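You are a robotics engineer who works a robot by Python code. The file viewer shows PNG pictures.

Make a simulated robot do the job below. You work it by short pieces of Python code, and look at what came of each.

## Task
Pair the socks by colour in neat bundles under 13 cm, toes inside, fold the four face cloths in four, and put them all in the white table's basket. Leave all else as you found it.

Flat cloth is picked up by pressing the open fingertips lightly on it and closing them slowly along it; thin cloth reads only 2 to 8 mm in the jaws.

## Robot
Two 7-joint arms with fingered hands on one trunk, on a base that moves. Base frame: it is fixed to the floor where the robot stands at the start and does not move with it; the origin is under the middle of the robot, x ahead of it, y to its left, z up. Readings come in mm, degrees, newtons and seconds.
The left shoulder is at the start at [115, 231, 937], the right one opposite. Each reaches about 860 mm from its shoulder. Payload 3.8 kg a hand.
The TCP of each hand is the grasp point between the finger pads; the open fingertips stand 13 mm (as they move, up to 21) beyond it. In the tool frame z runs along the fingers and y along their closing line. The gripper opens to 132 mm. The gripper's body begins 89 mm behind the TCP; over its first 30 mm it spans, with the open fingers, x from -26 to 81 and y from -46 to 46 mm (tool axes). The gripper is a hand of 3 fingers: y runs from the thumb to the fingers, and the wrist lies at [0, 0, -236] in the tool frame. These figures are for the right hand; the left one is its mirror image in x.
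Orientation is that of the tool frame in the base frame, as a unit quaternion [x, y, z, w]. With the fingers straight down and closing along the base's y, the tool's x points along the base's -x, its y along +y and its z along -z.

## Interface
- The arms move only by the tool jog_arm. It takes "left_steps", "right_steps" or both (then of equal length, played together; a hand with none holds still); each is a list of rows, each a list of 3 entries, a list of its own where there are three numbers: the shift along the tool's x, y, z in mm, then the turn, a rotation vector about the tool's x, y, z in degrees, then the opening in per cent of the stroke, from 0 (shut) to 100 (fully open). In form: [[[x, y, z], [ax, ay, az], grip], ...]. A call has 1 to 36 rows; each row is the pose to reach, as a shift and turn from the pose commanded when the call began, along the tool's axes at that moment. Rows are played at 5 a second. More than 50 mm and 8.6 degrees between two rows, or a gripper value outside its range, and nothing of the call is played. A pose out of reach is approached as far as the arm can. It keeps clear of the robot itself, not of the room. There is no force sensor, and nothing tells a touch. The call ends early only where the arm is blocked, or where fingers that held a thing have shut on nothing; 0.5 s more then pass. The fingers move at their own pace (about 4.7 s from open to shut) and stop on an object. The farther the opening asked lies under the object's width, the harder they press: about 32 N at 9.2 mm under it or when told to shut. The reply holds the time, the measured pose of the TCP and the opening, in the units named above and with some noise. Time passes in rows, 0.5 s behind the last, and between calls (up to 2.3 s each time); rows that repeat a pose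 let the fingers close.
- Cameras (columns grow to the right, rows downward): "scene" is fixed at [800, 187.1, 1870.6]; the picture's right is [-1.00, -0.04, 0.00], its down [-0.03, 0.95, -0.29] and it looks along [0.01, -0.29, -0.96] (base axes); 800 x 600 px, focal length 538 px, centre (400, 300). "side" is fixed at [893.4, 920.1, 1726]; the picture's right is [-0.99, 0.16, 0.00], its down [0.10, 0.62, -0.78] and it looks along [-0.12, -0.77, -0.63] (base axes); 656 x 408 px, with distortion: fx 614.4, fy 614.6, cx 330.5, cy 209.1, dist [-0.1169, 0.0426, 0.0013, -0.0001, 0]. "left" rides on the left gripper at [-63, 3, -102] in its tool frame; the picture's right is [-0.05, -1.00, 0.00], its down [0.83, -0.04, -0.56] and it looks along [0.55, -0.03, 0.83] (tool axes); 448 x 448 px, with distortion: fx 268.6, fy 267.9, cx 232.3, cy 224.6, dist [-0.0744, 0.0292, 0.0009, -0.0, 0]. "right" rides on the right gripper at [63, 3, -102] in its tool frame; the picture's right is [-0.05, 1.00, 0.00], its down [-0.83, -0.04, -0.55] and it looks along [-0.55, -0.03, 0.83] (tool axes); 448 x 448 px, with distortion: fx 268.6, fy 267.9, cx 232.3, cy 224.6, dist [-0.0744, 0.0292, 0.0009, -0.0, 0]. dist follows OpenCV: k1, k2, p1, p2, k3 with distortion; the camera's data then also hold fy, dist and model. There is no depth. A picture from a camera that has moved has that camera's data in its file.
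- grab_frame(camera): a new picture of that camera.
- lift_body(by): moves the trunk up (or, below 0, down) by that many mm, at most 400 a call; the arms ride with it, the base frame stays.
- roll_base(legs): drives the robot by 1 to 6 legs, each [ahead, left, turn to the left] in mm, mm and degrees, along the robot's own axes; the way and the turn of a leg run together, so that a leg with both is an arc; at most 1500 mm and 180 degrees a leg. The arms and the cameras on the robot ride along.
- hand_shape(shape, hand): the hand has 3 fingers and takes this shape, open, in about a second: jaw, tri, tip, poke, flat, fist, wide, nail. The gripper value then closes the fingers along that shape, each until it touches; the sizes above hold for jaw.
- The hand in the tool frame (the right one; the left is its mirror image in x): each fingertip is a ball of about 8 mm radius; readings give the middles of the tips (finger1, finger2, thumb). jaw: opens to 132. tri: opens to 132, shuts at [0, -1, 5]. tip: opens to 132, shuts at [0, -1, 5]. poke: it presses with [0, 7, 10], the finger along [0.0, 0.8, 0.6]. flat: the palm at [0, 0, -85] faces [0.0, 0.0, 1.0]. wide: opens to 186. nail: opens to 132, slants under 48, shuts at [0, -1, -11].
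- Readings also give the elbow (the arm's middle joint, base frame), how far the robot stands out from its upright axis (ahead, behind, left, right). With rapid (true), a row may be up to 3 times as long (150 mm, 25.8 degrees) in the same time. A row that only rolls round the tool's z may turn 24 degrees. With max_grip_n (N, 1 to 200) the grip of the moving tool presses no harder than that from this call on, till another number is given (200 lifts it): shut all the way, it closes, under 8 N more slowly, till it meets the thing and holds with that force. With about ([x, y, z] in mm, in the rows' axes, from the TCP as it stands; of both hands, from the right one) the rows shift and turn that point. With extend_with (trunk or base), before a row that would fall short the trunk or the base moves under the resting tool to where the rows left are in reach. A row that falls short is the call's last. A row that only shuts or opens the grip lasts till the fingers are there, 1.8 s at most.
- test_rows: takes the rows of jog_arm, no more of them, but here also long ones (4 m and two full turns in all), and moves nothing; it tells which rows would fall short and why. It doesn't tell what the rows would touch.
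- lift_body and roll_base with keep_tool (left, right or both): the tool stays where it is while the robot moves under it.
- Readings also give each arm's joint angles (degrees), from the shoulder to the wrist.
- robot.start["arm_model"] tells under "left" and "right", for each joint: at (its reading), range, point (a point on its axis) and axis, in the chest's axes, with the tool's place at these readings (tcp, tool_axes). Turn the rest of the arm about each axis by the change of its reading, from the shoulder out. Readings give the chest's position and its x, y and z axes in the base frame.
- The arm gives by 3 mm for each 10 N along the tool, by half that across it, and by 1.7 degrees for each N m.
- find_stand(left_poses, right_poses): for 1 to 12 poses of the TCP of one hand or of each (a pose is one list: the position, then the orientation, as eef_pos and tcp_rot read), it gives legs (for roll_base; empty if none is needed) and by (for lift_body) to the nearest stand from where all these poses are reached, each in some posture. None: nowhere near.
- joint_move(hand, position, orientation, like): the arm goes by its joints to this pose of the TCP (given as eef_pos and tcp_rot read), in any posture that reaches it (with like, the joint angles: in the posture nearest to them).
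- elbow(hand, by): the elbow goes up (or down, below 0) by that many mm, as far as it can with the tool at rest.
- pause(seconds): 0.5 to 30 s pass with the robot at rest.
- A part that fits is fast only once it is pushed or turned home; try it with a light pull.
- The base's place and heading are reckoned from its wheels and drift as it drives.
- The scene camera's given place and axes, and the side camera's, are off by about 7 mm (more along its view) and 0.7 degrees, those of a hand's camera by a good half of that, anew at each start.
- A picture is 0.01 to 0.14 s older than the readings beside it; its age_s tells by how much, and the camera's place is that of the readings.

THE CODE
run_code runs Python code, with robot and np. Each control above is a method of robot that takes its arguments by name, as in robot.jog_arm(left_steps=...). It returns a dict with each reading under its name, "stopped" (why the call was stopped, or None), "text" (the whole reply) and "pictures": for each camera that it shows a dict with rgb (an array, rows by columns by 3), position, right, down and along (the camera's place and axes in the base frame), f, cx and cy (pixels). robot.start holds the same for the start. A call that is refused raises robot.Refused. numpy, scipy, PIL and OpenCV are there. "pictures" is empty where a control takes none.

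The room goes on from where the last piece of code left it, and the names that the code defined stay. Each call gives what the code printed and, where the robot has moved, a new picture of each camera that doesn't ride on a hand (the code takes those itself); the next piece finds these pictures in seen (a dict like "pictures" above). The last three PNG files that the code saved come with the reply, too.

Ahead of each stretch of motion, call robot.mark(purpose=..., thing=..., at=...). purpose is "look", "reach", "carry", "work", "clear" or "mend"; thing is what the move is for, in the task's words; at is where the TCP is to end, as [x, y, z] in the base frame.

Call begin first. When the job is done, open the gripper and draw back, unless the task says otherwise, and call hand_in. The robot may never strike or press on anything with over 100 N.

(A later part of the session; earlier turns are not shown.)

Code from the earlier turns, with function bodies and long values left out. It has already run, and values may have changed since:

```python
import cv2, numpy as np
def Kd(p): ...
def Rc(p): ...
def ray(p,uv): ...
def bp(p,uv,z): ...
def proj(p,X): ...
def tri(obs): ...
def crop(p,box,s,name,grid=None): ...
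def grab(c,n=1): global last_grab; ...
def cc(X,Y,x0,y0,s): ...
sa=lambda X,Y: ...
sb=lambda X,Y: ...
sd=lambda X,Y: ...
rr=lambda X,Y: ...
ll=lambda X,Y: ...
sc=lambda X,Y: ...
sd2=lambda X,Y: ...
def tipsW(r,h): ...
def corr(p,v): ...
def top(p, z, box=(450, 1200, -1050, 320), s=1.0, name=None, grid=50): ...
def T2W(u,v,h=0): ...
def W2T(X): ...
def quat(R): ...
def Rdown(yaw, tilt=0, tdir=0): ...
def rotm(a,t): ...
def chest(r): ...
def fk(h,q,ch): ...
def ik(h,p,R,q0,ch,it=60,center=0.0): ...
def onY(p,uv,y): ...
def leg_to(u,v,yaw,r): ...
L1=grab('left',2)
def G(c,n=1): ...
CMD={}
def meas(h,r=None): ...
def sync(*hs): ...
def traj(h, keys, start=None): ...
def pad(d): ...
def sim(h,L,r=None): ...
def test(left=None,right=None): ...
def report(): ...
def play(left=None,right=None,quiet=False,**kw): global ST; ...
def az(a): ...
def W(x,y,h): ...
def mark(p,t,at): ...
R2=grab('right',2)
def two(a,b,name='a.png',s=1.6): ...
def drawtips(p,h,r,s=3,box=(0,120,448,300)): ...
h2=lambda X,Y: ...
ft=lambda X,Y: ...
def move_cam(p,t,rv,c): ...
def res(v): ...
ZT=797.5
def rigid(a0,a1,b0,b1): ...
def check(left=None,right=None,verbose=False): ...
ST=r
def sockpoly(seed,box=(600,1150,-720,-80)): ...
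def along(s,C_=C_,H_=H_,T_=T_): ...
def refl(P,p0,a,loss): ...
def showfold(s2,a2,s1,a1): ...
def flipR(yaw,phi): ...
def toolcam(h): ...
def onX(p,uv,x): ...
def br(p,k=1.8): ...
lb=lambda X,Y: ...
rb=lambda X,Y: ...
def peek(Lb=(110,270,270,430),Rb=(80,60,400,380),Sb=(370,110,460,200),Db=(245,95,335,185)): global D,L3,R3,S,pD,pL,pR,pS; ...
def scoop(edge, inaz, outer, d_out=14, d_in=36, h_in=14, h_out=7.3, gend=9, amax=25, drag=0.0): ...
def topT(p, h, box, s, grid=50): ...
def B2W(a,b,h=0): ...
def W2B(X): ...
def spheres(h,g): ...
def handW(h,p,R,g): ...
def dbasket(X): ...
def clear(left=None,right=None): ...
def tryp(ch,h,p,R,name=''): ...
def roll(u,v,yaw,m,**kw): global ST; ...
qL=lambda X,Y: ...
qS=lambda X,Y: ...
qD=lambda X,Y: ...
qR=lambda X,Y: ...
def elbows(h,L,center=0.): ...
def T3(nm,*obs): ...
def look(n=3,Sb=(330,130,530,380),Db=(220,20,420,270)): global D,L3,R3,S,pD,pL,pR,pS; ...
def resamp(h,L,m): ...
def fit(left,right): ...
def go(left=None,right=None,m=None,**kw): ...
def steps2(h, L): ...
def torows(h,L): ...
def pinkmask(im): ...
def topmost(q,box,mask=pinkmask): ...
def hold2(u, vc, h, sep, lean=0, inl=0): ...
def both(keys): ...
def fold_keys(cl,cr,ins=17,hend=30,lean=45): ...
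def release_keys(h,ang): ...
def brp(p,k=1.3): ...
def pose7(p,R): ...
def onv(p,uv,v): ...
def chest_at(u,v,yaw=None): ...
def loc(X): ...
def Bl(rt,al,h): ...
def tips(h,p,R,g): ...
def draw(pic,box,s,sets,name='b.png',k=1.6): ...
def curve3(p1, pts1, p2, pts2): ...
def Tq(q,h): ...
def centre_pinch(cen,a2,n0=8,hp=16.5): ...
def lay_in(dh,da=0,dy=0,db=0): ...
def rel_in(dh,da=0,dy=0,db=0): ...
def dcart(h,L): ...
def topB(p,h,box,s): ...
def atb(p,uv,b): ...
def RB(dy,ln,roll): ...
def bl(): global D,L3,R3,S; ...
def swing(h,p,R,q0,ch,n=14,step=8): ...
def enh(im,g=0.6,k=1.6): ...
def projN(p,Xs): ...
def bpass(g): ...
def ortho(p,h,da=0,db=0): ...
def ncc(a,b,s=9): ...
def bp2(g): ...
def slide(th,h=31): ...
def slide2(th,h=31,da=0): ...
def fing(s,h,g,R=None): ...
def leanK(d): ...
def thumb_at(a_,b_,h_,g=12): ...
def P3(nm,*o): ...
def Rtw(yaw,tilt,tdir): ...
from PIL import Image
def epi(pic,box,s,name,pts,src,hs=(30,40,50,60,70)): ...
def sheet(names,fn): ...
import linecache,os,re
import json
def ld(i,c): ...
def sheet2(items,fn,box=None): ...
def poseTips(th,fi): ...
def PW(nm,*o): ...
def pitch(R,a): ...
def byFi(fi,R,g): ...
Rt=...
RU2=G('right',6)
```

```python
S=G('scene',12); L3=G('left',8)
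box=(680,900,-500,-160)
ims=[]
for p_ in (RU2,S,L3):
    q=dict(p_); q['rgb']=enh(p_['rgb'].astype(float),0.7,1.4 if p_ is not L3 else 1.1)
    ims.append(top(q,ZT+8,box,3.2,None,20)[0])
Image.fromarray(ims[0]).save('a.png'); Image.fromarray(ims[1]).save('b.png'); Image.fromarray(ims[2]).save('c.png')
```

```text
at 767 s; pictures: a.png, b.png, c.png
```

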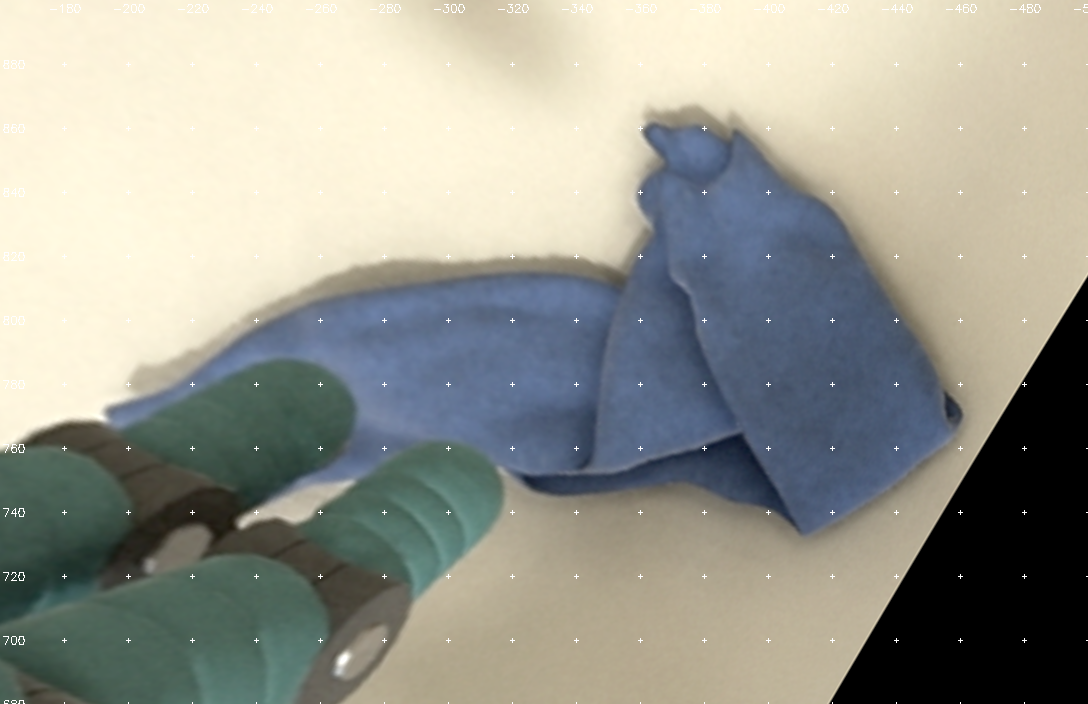

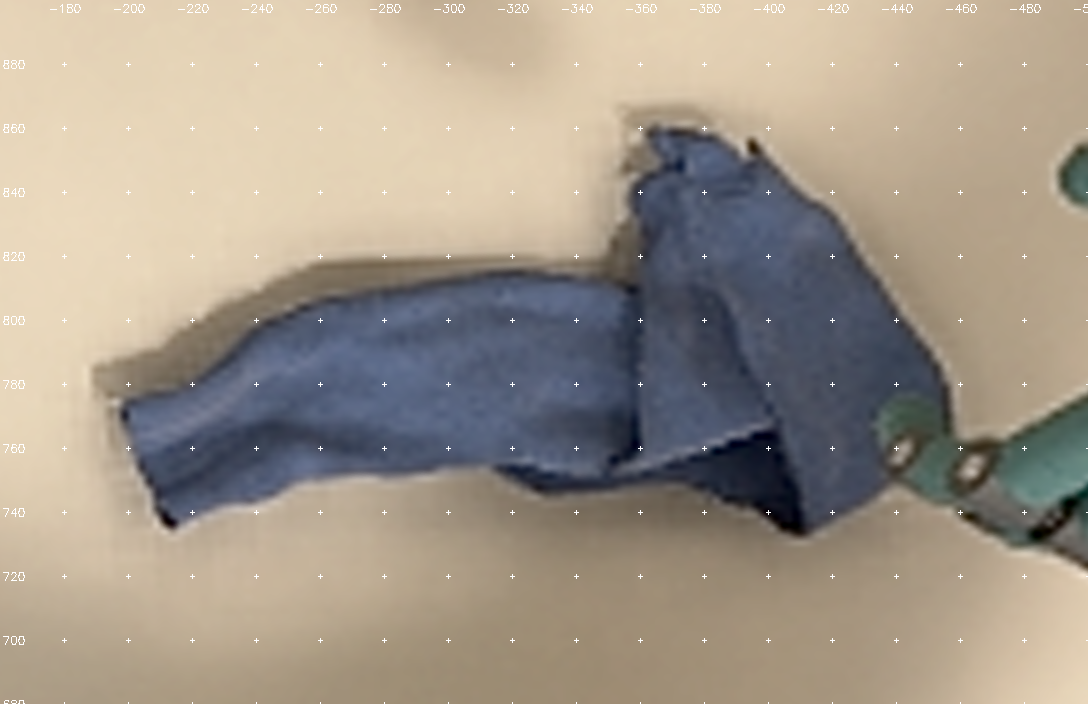

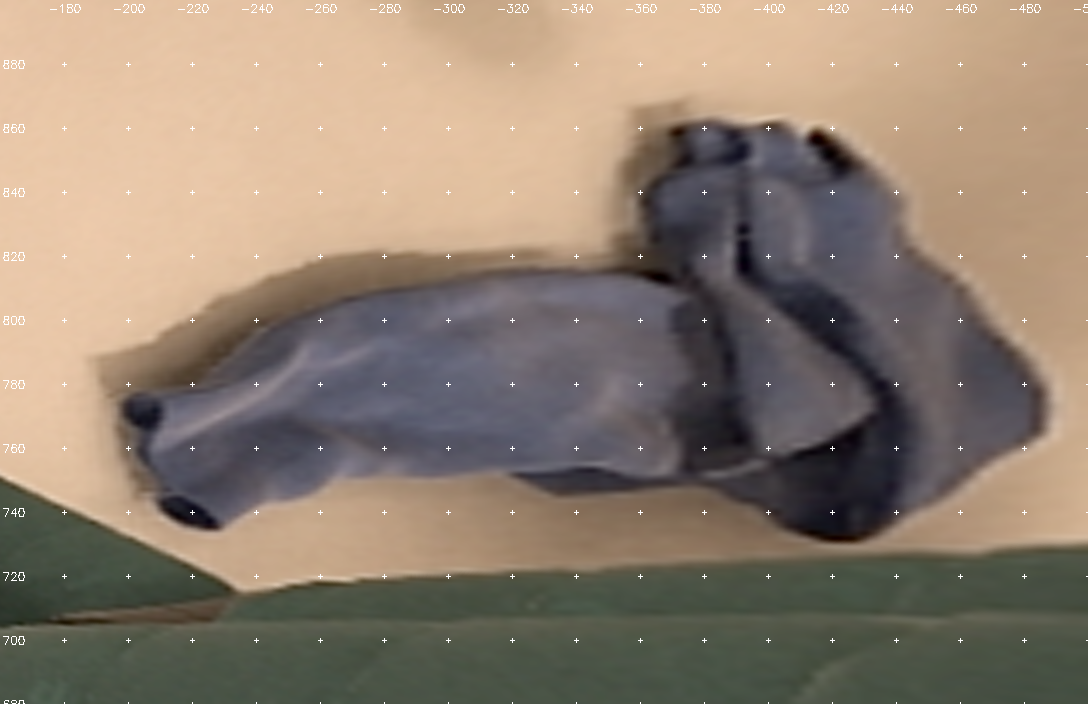

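```python
q=dict(R2); im,_=top(R2,ZT+3,(640,1000,-760,-220),2.0,'a.png',20)
im,_=top(L1,ZT+3,(560,1000,-760,-120),1.7,'b.png',20)
print(ST["right joints allow a turn about the tool's z of"])
```

```text
[70.0, -280.0]
at 767 s; pictures: a.png, b.png
```

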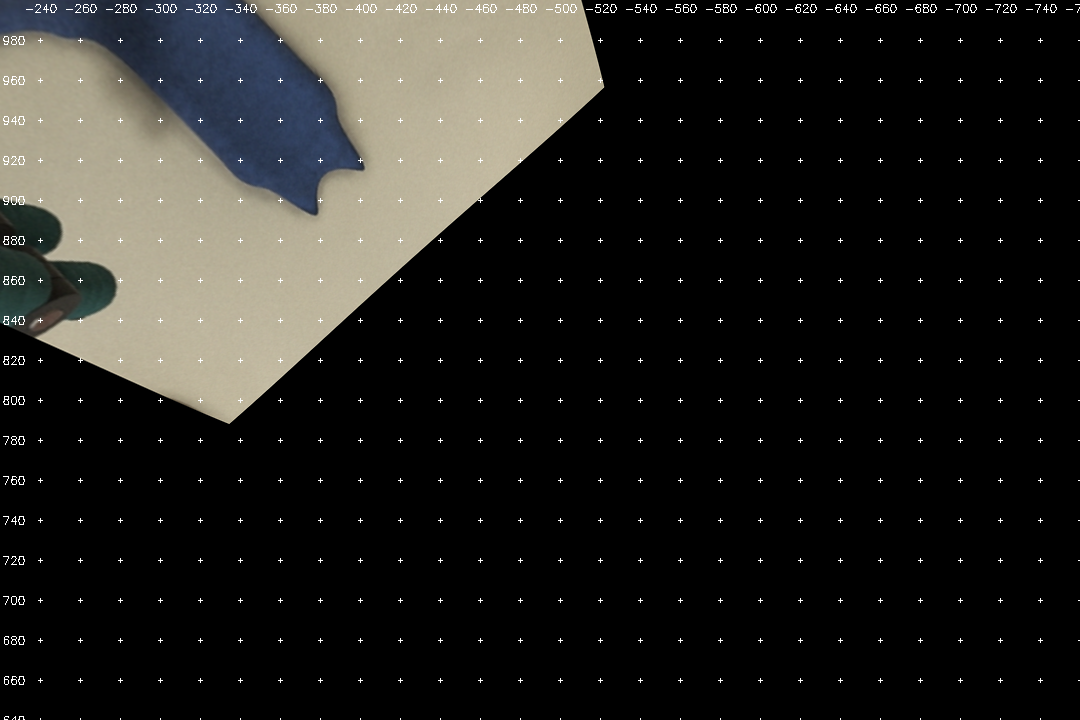

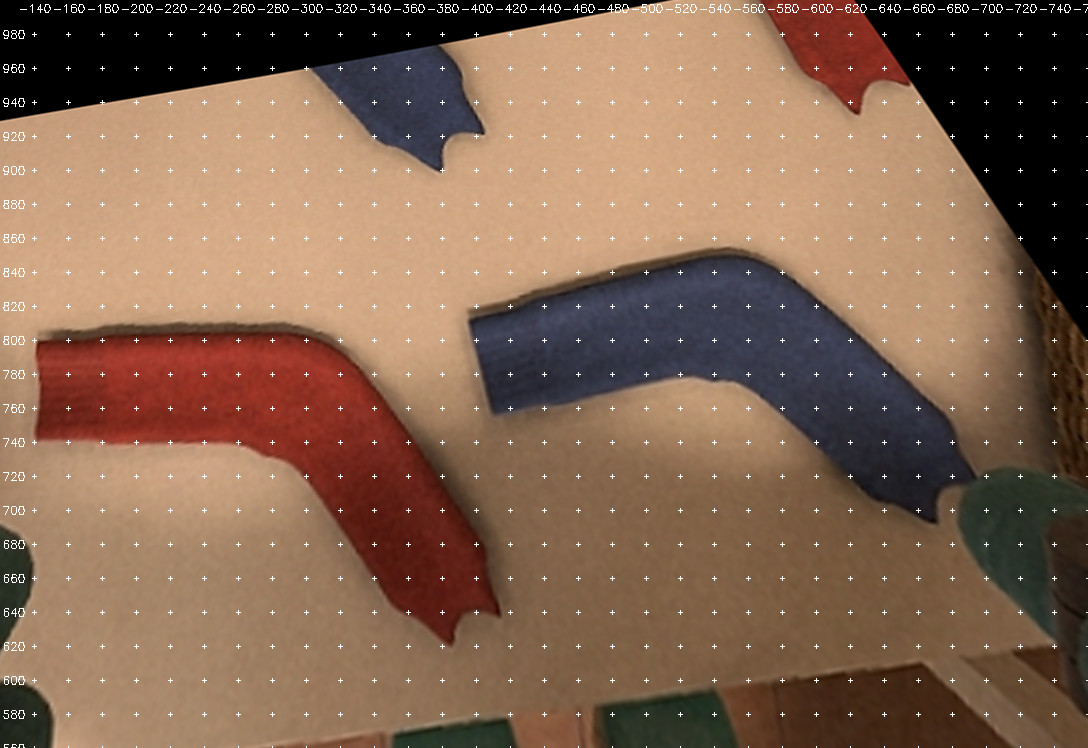

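```python
Rk=Rdown(190); pk=W(836,-386,12.6)
print([(x-[0,0,ZT]).round() for x in tips('right',pk,Rk,74)])
Rt=traj('right',[(8,W(822,-386,120),Rdown(128),72),(8,W(836,-386,46),Rk,74),(3,pk,Rk,74)])
elbows('right',Rt)
go(None,Rt,('reach','blue socks'),max_grip_n=10)
peek(Lb=(90,260,280,448),Rb=(40,60,420,440),Sb=(360,140,480,260),Db=(245,115,345,215))
```

```text
[array([ 856., -428.,    7.]), array([ 832., -432.,    7.]), array([ 828., -341.,    8.])]
right lowest elbow 18 [ 131.  -963.1  329.8] [109.  75. -88. 121. -89.  74. -22.] max err 0.0
clear {'basket': (247.1, 14, 'right'), 'table': (-0.4, 18, 'right'), 'knuckle': (17.6, 18, 'right'), 'wall': (275.3, 18, 'left'), 'hands': (298.6, 2)}
left T [ 284.1 -289.2  150.3] W [807.6  29.  947.8] err [-0.3  0.2  0.1] rot 0.0 w 38.8 tips [[-11.2, 28.2, 5.3], [11.9, 28.2, 5.2], [-0.1, -28.3, 3.4]] q [135.  81. -96. 119. -75.  79.  64.] elb [590.1, 252.1, 1213.9]
right T [ 258.5 -704.7   14.5] W [ 837.5 -386.2  812. ] err [ 1.5 -0.2  1.9] rot 0.4 w 72.4 tips [[12.6, 44.2, 4.9], [-11.5, 44.9, 4.9], [-0.2, -45.3, 3.5]] q [109.  75. -88. 121. -89.  75. -22.] elb [746.0, -659.0, 1127.9]
t 771.6 chest [412.8, -237.5, 1079.3]
at 772 s; pictures: scene, side, a.png, b.png
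```

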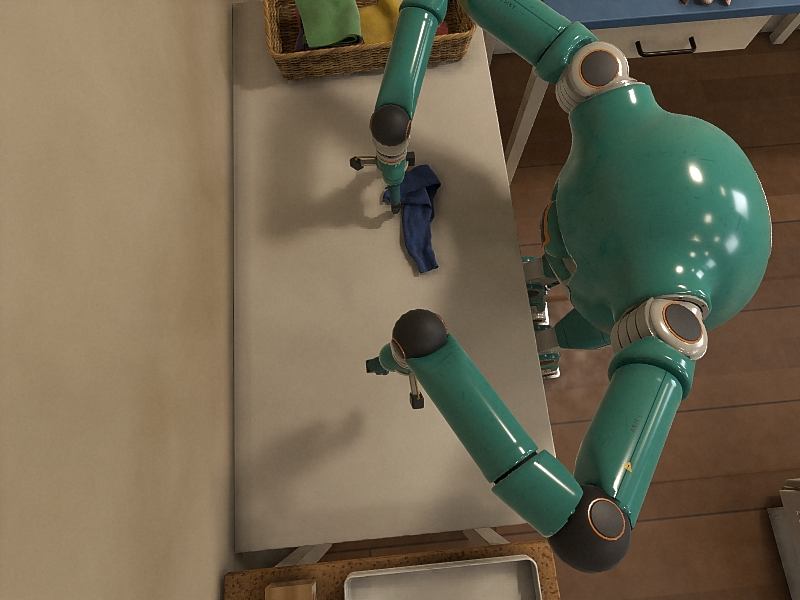

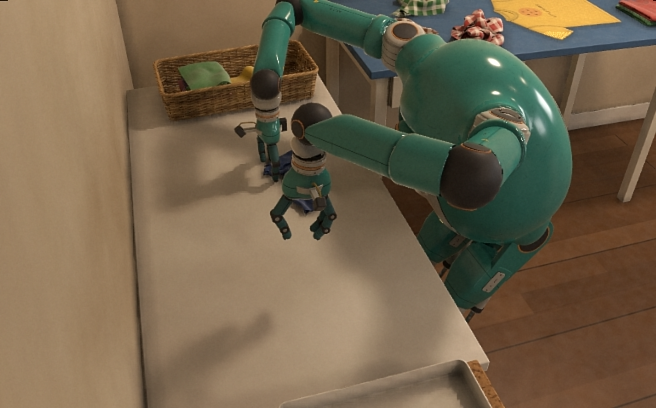

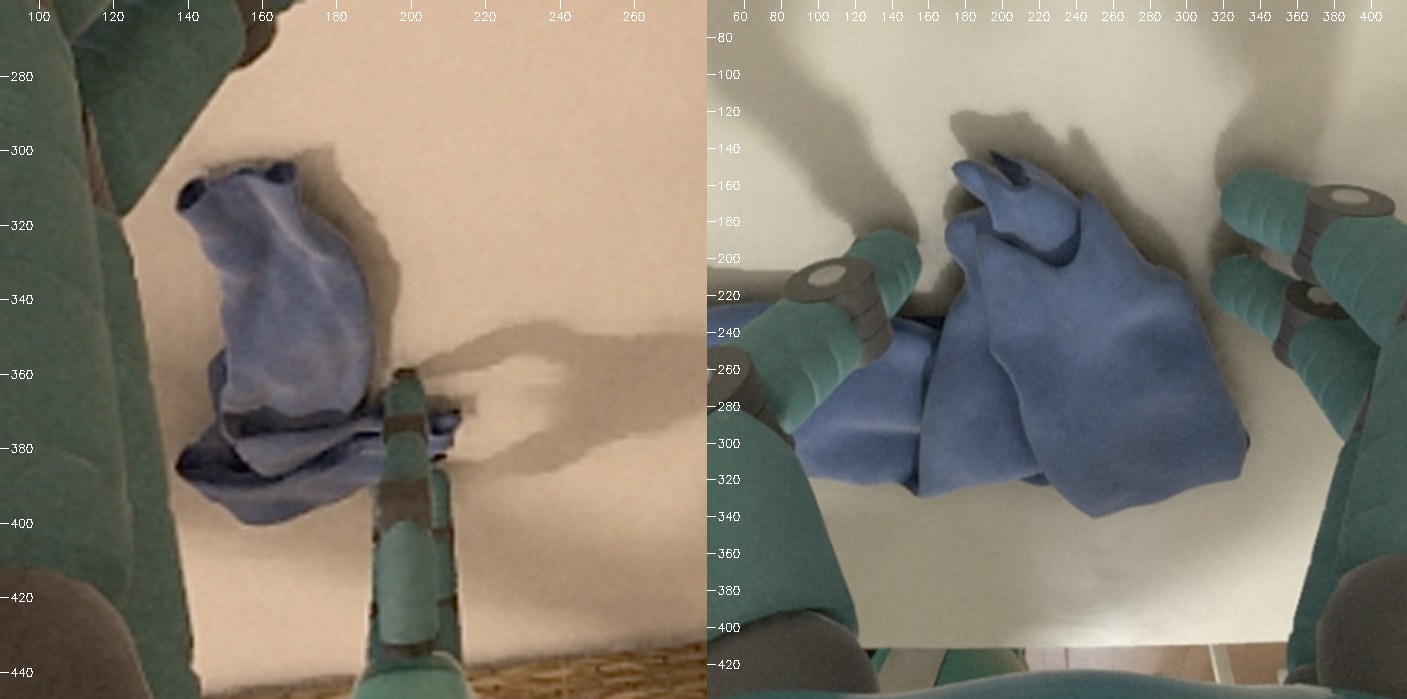

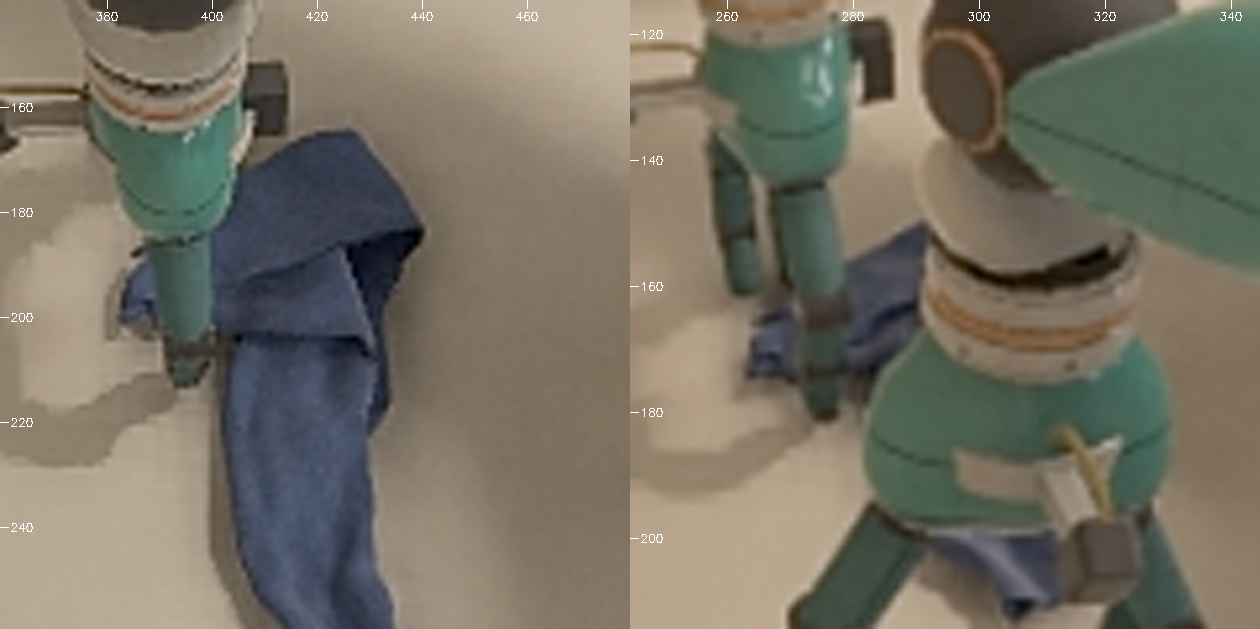

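```python
pk2=W(834,-386,15)
Rt=traj('right',[(1,W(836,-386,14.4),Rk,68),(13,pk2,Rk,0),(2,None,None,0),(3,W(826,-390,50),Rdown(198),0)])
go(None,Rt,('reach','blue socks'))
peek(Lb=(90,260,280,448),Rb=(40,60,420,440),Sb=(360,140,480,260),Db=(245,115,345,215))
```

```text
clear {'basket': (254.0, 0, 'right'), 'table': (1.4, 0, 'right'), 'knuckle': (19.4, 0, 'right'), 'wall': (275.3, 18, 'left'), 'hands': (313.5, 15)}
left T [ 284.5 -289.4  150.1] W [808.   28.9 947.6] err [ 0.1  0.1 -0.1] rot 0.0 w 38.8 tips [[-11.2, 28.2, 5.3], [11.9, 28.2, 5.2], [-0.1, -28.3, 3.4]] q [135.  81. -96. 119. -75.  79.  64.] elb [590.0, 252.0, 1212.9]
right T [ 247.5 -707.7   49.2] W [ 827.  -390.7  846.7] err [ 1.  -0.7 -0.8] rot 0.3 w 9.0 tips [[11.5, 10.8, 4.2], [-11.5, 10.8, 3.8], [-0.2, -10.0, 1.3]] q [112.  78. -85. 124. -85.  78. -30.] elb [735.1, -669.1, 1143.0]
t 776.2 chest [413.3, -237.7, 1079.2]
at 776 s; pictures: scene, side, a.png, b.png
```

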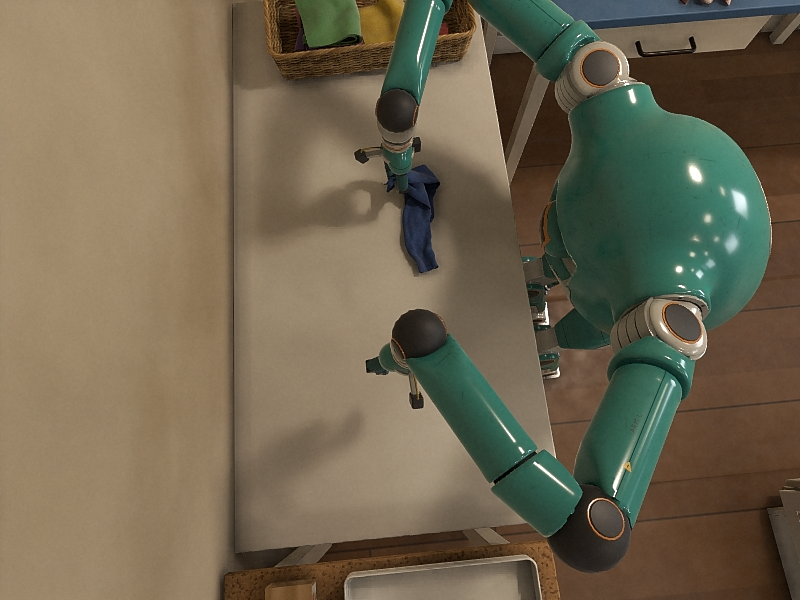

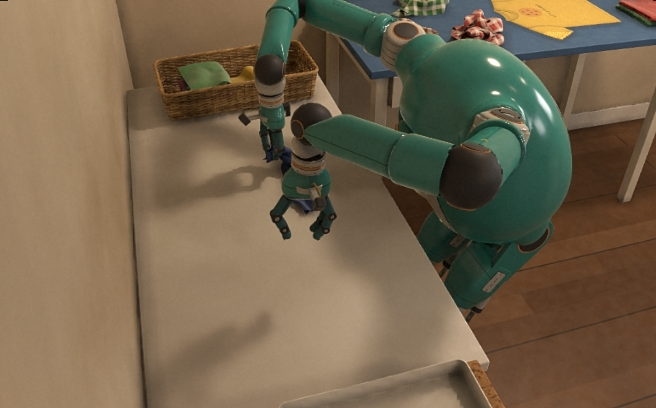

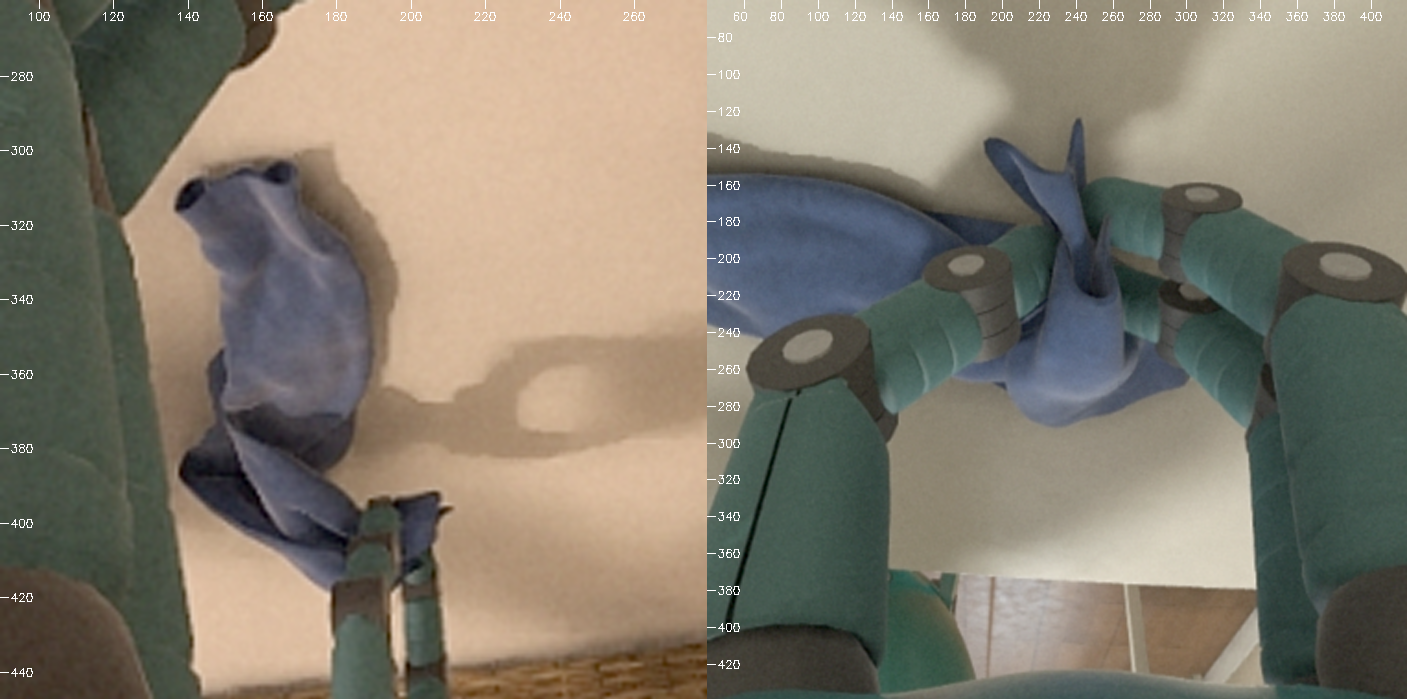

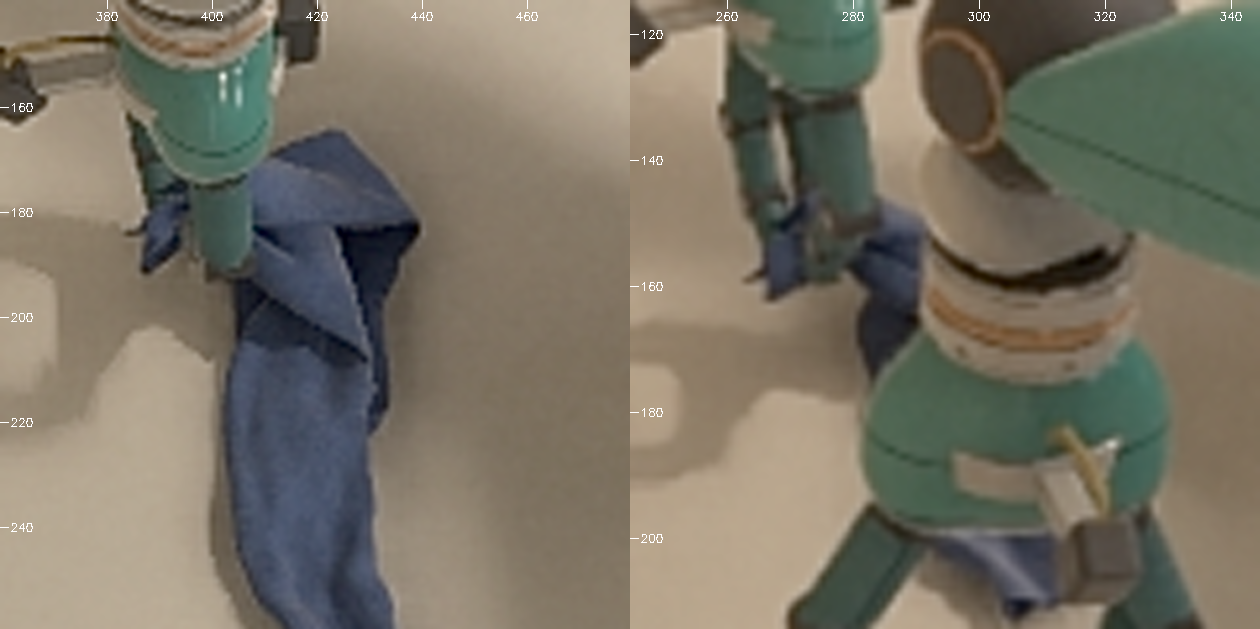

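```python
Rt=traj('right',[(5,W(802,-405,112),Rdown(226,12,50),0),(6,W(786,-446,150),Rdown(254,22,78),0)])
elbows('right',Rt)
go(None,Rt,('work','blue socks'))
peek(Lb=(90,260,280,448),Rb=(0,0,448,448),Sb=(360,110,490,260),Db=(235,95,345,215))
```

```text
right lowest elbow 0 [ 108.7 -979.3  350.1] [112.  81. -84. 127. -86.  77. -35.] max err 0.0
clear {'basket': (230.0, 10, 'right'), 'table': (45.5, 0, 'right'), 'knuckle': (63.3, 0, 'right'), 'wall': (275.3, 10, 'left'), 'hands': (323.4, 0)}
left T [ 284.4 -289.4  150.3] W [807.9  28.8 947.8] err [0.  0.  0.1] rot 0.0 w 38.8 tips [[-11.2, 28.2, 5.3], [11.9, 28.2, 5.2], [-0.1, -28.3, 3.4]] q [135.  81. -96. 119. -75.  79.  64.] elb [589.9, 252.1, 1214.2]
right T [ 200.3 -757.7  149.4] W [ 786.9 -446.5  946.9] err [ 0.9 -0.5 -0.6] rot 0.3 w 8.4 tips [[12.5, 9.6, 4.9], [-12.3, 10.0, 4.4], [0.3, -8.8, 2.2]] q [ 112.  112.  -77.  134.  -63.   65. -111.] elb [575.9, -761.8, 1178.9]
t 778.8 chest [412.9, -237.9, 1080.0]
at 780 s; pictures: scene, side, a.png, b.png
```

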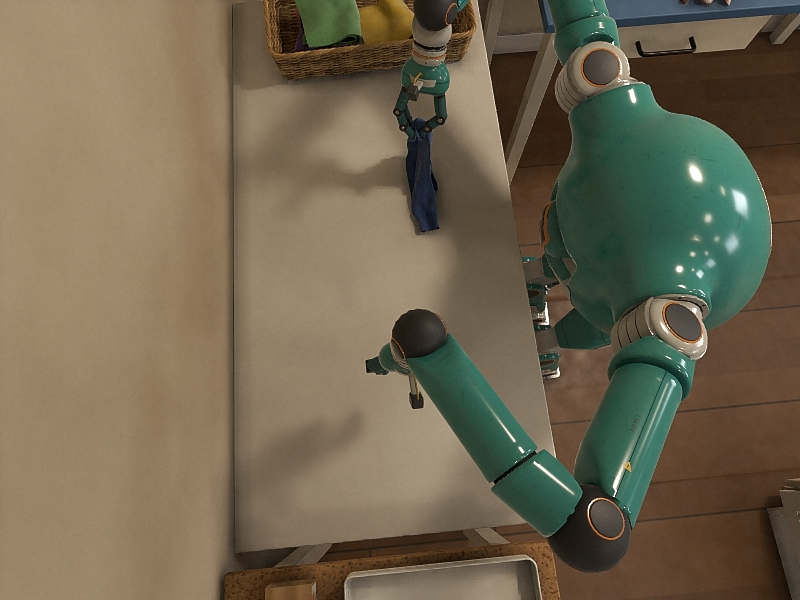

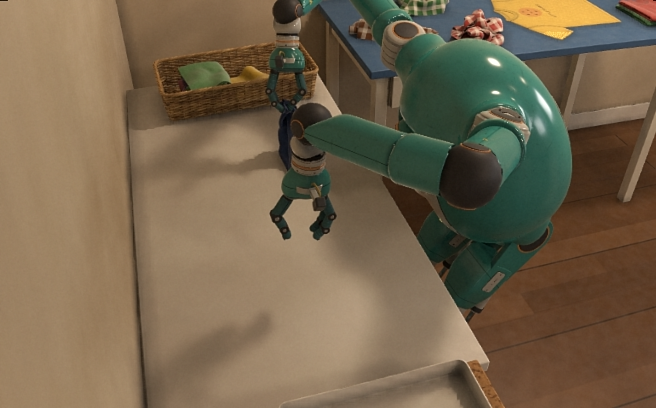

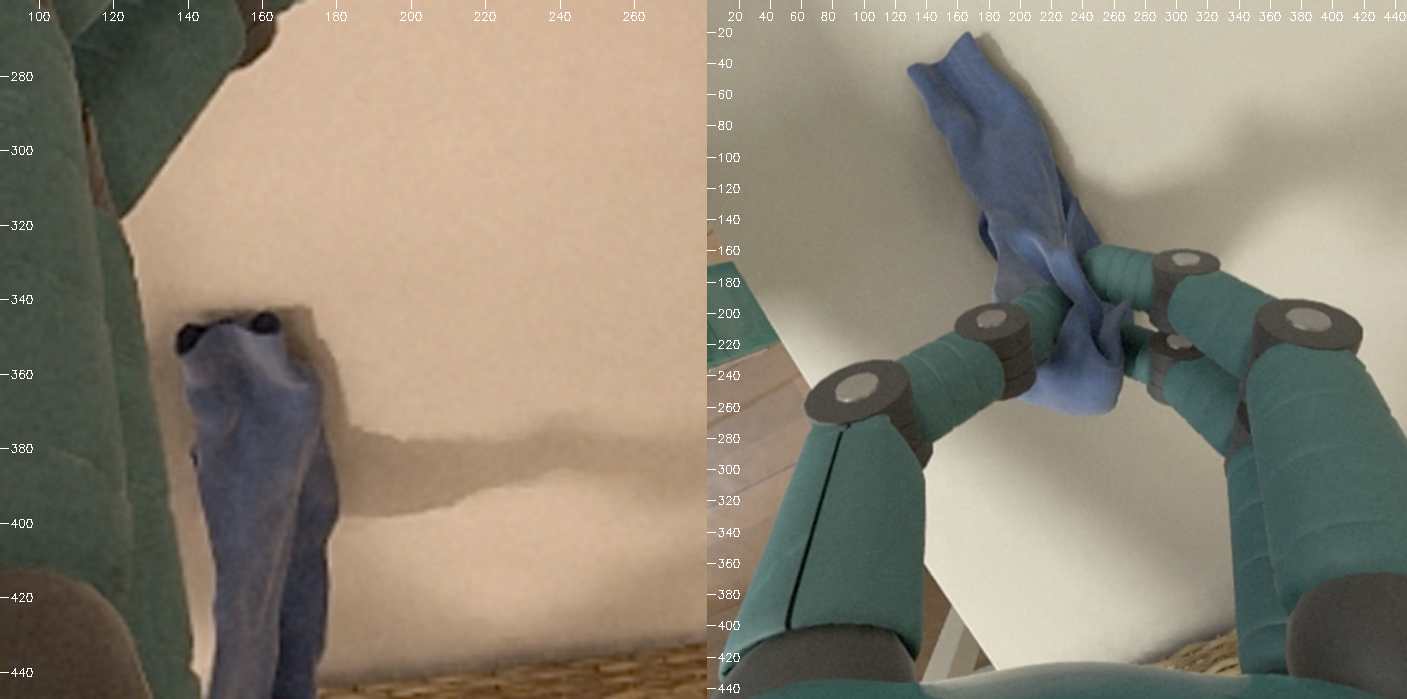

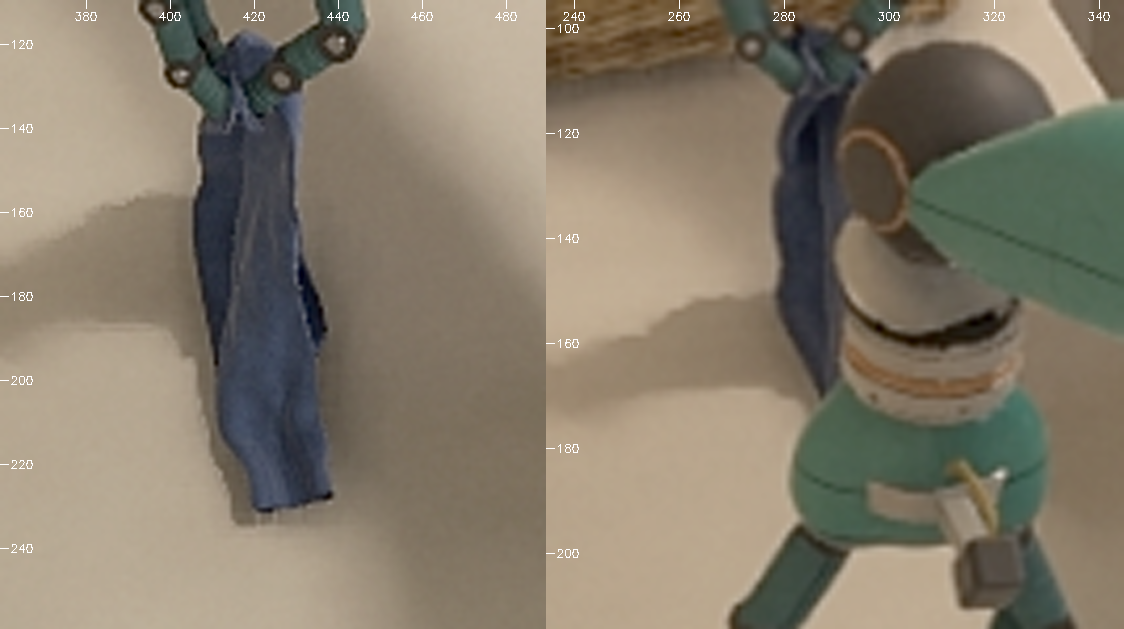

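```python
S=G('scene',12); R3=G('right',8); L3=G('left',8)
a=crop(enh(S['rgb'].astype(float),0.6,2.0),(395,120,450,240),8,'a.png',10)
b=crop(enh(R3['rgb'].astype(float),0.6,1.6),(110,0,290,240),4,'b.png',10)
c=crop(enh(L3['rgb'].astype(float),0.6,1.3),(125,328,200,448),8,'c.png',10)
Image.fromarray(np.hstack([a,b,c])).save('a.png')
for uv in ((436,189),(411,195),(421,231),(438,227)): print(uv,bp(S,uv,ZT+6).round())
# frames while the legs were opened
rr=[i for i,c in sorted([(int(f.split('_')[0]),f.split('_')[1][:-4]) for f in os.listdir('pics') if f.endswith('.png')]) if c=='right'][-60:]
seenp=[];last=None
for i in rr:
    p=np.array(json.load(open('pics/%03d_right.json'%i))['position'])
    if last is None or np.linalg.norm(p-last)>3: seenp.append((i,p.round()))
    last=p
print(seenp)
```

```text
(436, 189) [ 742. -398.  804.]
(411, 195) [ 797. -381.  804.]
(421, 231) [ 772. -294.  804.]
(438, 227) [ 736. -305.  804.]
[(2522, array([ 713., -860., 1104.])), (2546, array([ 722., -854.,  925.])), (2556, array([ 718., -857., 1073.])), (2568, array([ 790., -458.,  924.])), (2579, array([ 797., -517., 1025.])), (2624, array([ 818., -524.,  913.])), (2637, array([ 772., -278.,  966.])), (2648, array([ 769., -439., 1059.])), (2685, array([ 900., -378.,  914.])), (2696, array([ 887., -374.,  949.])), (2707, array([ 799., -429., 1065.]))]
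at 781 s; pictures: b.png, c.png, a.png
```

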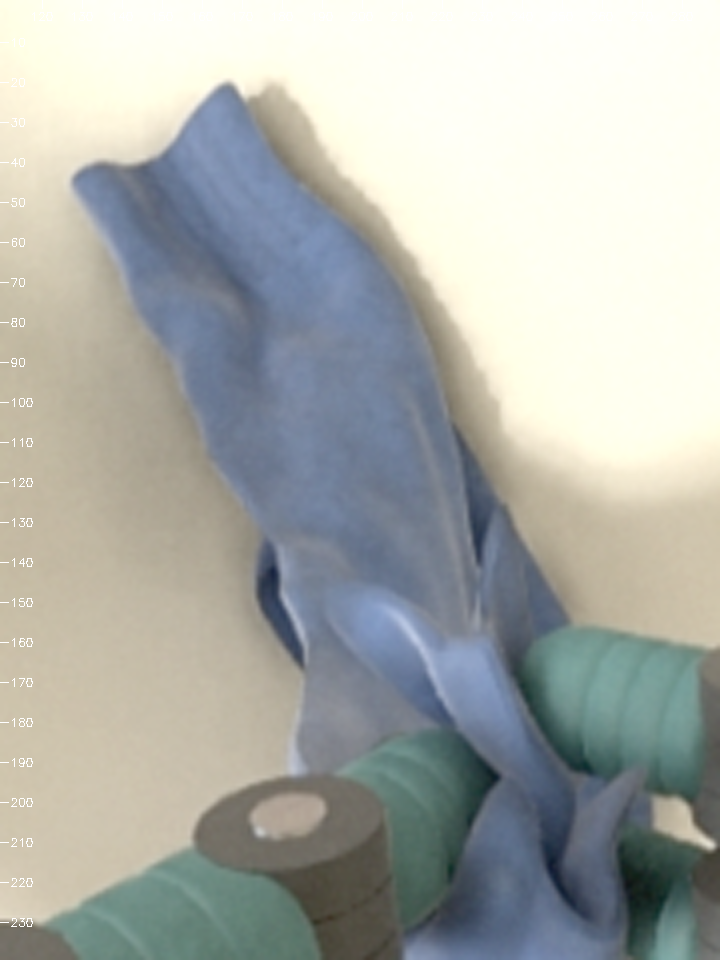

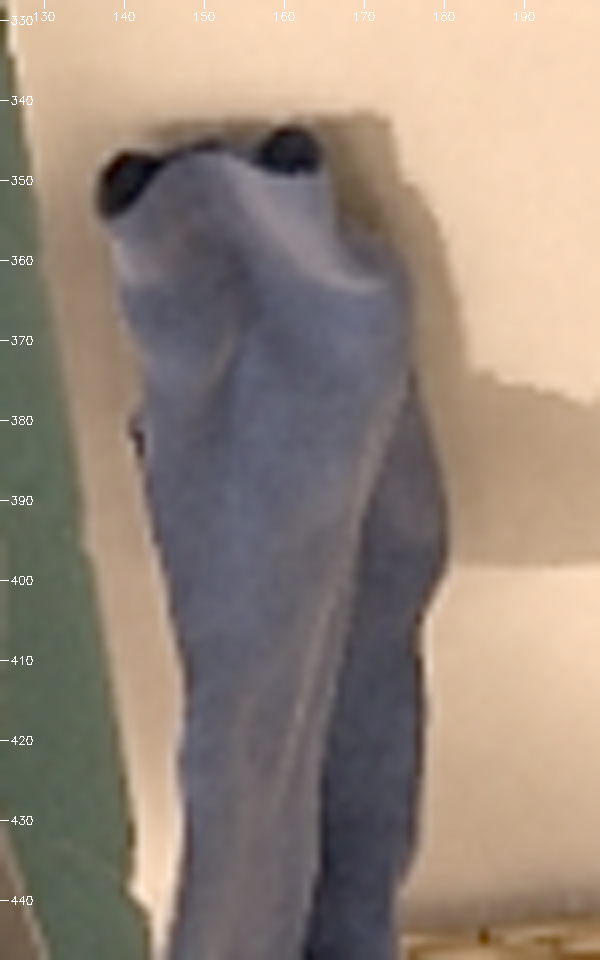

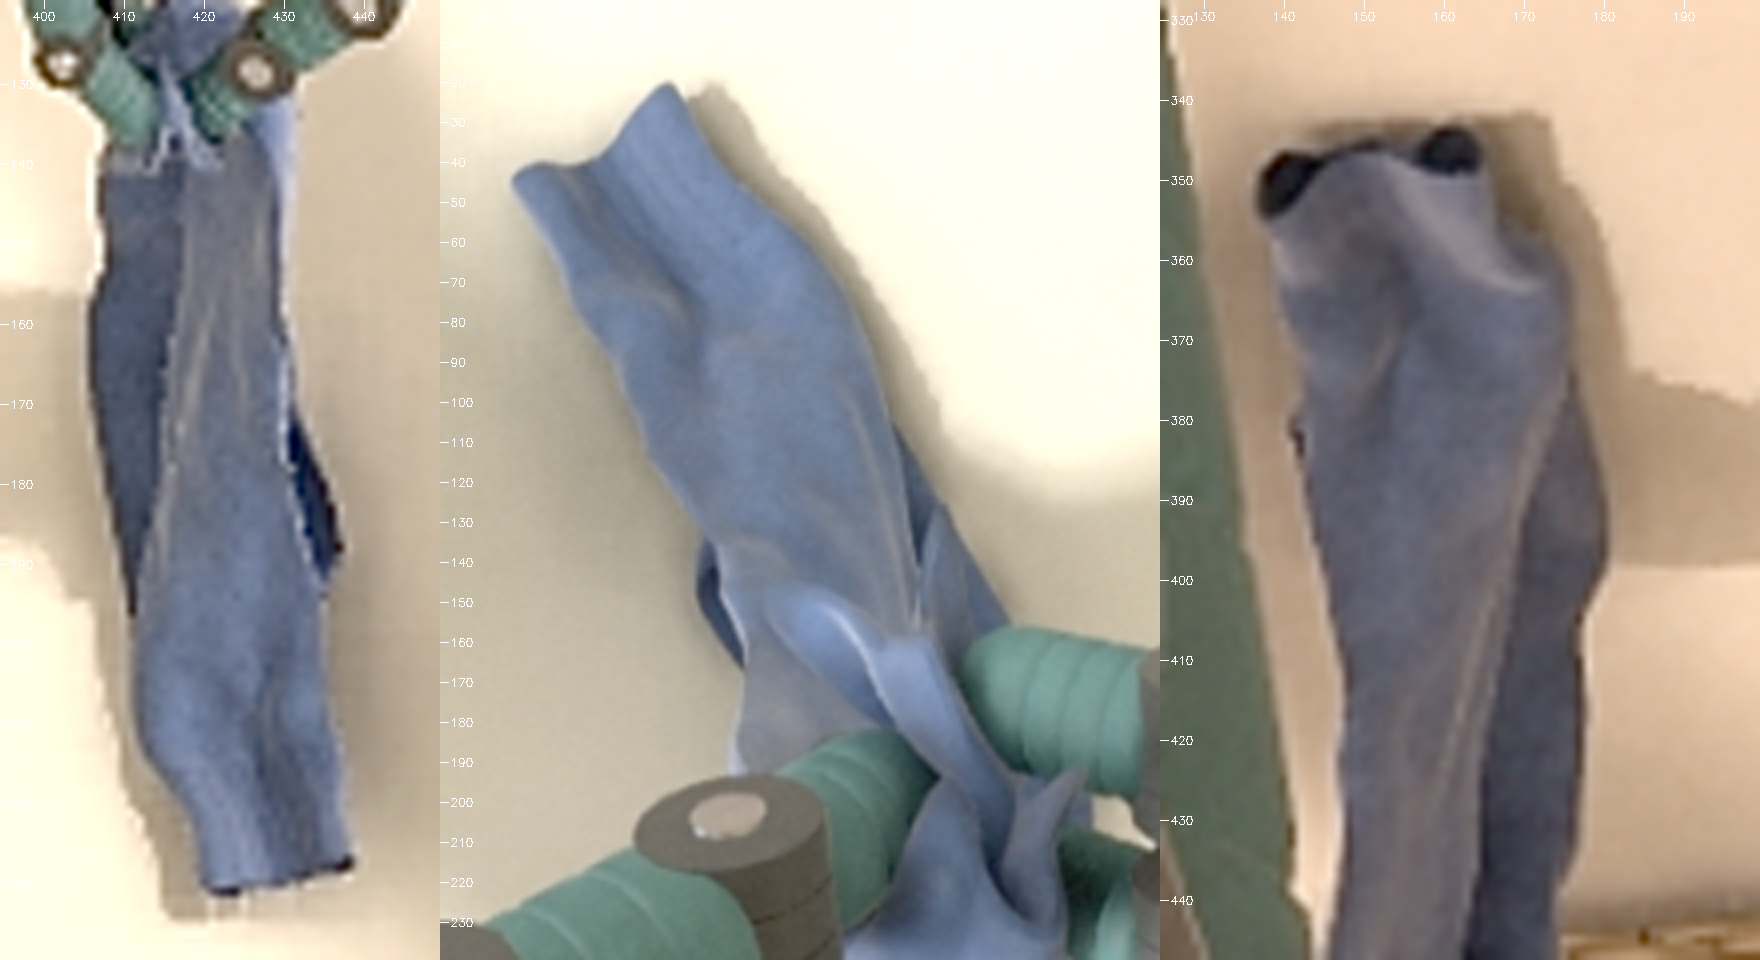

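```python
Rt=traj('right',[(8,W(780,-400,328),Rdown(258,34,84),0)])
elbows('right',Rt)
go(None,Rt,('work','blue socks'))
S=G('scene',6); R3=G('right',3); L3=G('left',6); D=G('side',6)
a=crop(enh(S['rgb'].astype(float),0.6,1.7),(380,70,470,220),6.4,'a.png',10)
b=crop(enh(R3['rgb'].astype(float),0.6,1.3),(100,0,380,320),3,'b.png',20)
c=crop(enh(L3['rgb'].astype(float),0.6,1.2),(115,328,205,448),8,'c.png',10)
Image.fromarray(np.hstack([a[:959],b[:959],c[:959]])).save('a.png')
crop(enh(D['rgb'].astype(float),0.6,1.7),(240,30,340,180),6.4,'b.png',10); os.remove('c.png')
```

```text
right lowest elbow 0 [  -52.7 -1042.8   382.9] [ 114.  112.  -75.  133.  -60.   67. -112.] max err 0.0
clear {'basket': (239.4, 0, 'right'), 'table': (134.2, 0, 'left'), 'knuckle': (150.8, 7, 'left'), 'wall': (275.3, 7, 'left'), 'hands': (353.1, 7)}
left T [ 284.5 -289.4  150.1] W [808.   28.8 947.6] err [ 0.1  0.  -0.1] rot 0.0 w 38.8 tips [[-11.2, 28.2, 5.3], [11.9, 28.2, 5.2], [-0.1, -28.3, 3.4]] q [135.  81. -96. 119. -75.  79.  64.] elb [589.9, 252.1, 1214.2]
right T [ 200.4 -710.5  327.6] W [ 780.7 -399.7 1125.1] err [ 0.7  0.3 -0.4] rot 0.4 w 8.4 tips [[12.7, 9.3, 3.8], [-12.3, 10.0, 4.4], [0.3, -8.8, 2.2]] q [ 124.  105.  -59.  119.  -42.   81. -108.] elb [604.8, -746.8, 1194.9]
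t 783.1 chest [413.0, -237.7, 1080.0]
at 786 s; pictures: scene, side, b.png
```

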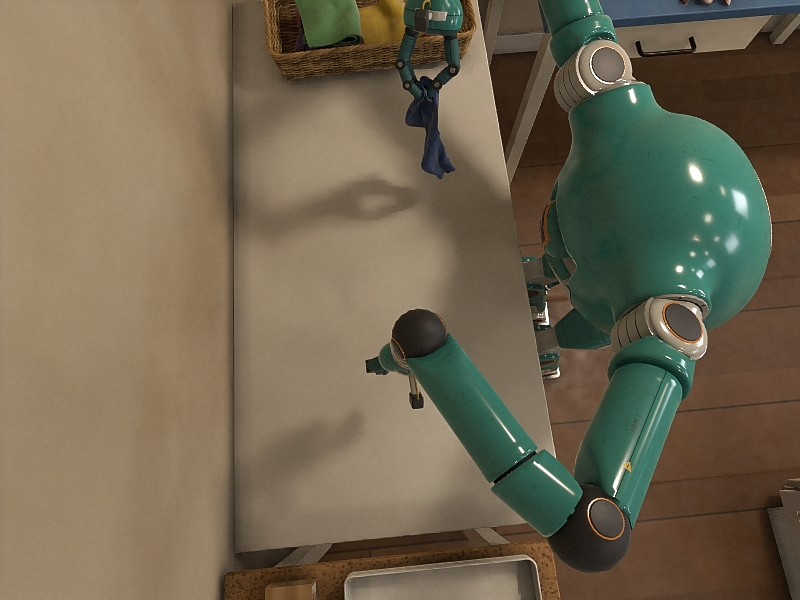

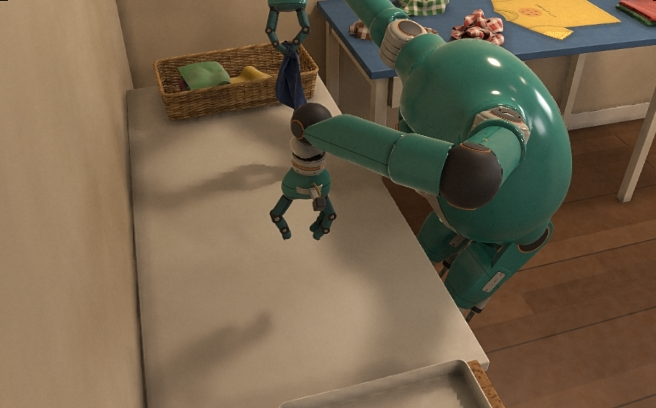

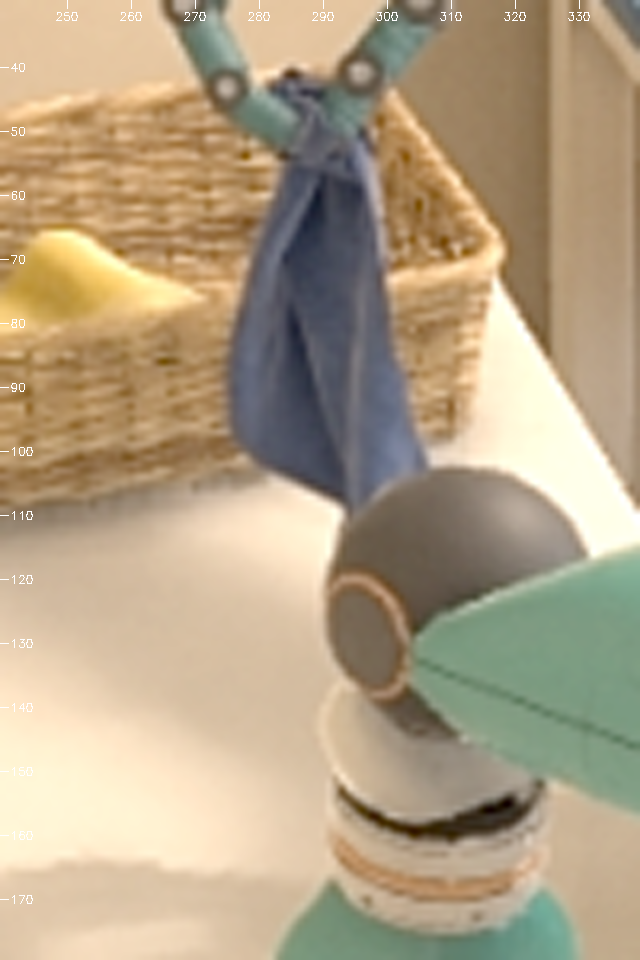

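```python
S=G('scene',10); R3=G('right',4); L3=G('left',6); D=G('side',6)
a=crop(enh(S['rgb'].astype(float),0.6,1.7),(390,70,470,190),8,'a.png',10)
b=crop(enh(R3['rgb'].astype(float),0.6,1.3),(100,60,340,300),4,'b.png',20)
Image.fromarray(np.hstack([a[:959],b[:959]])).save('d.png')
crop(enh(L3['rgb'].astype(float),0.6,1.2),(60,300,260,448),5,'e.png',10)
```

```text
at 786 s; pictures: b.png, d.png, e.png
```

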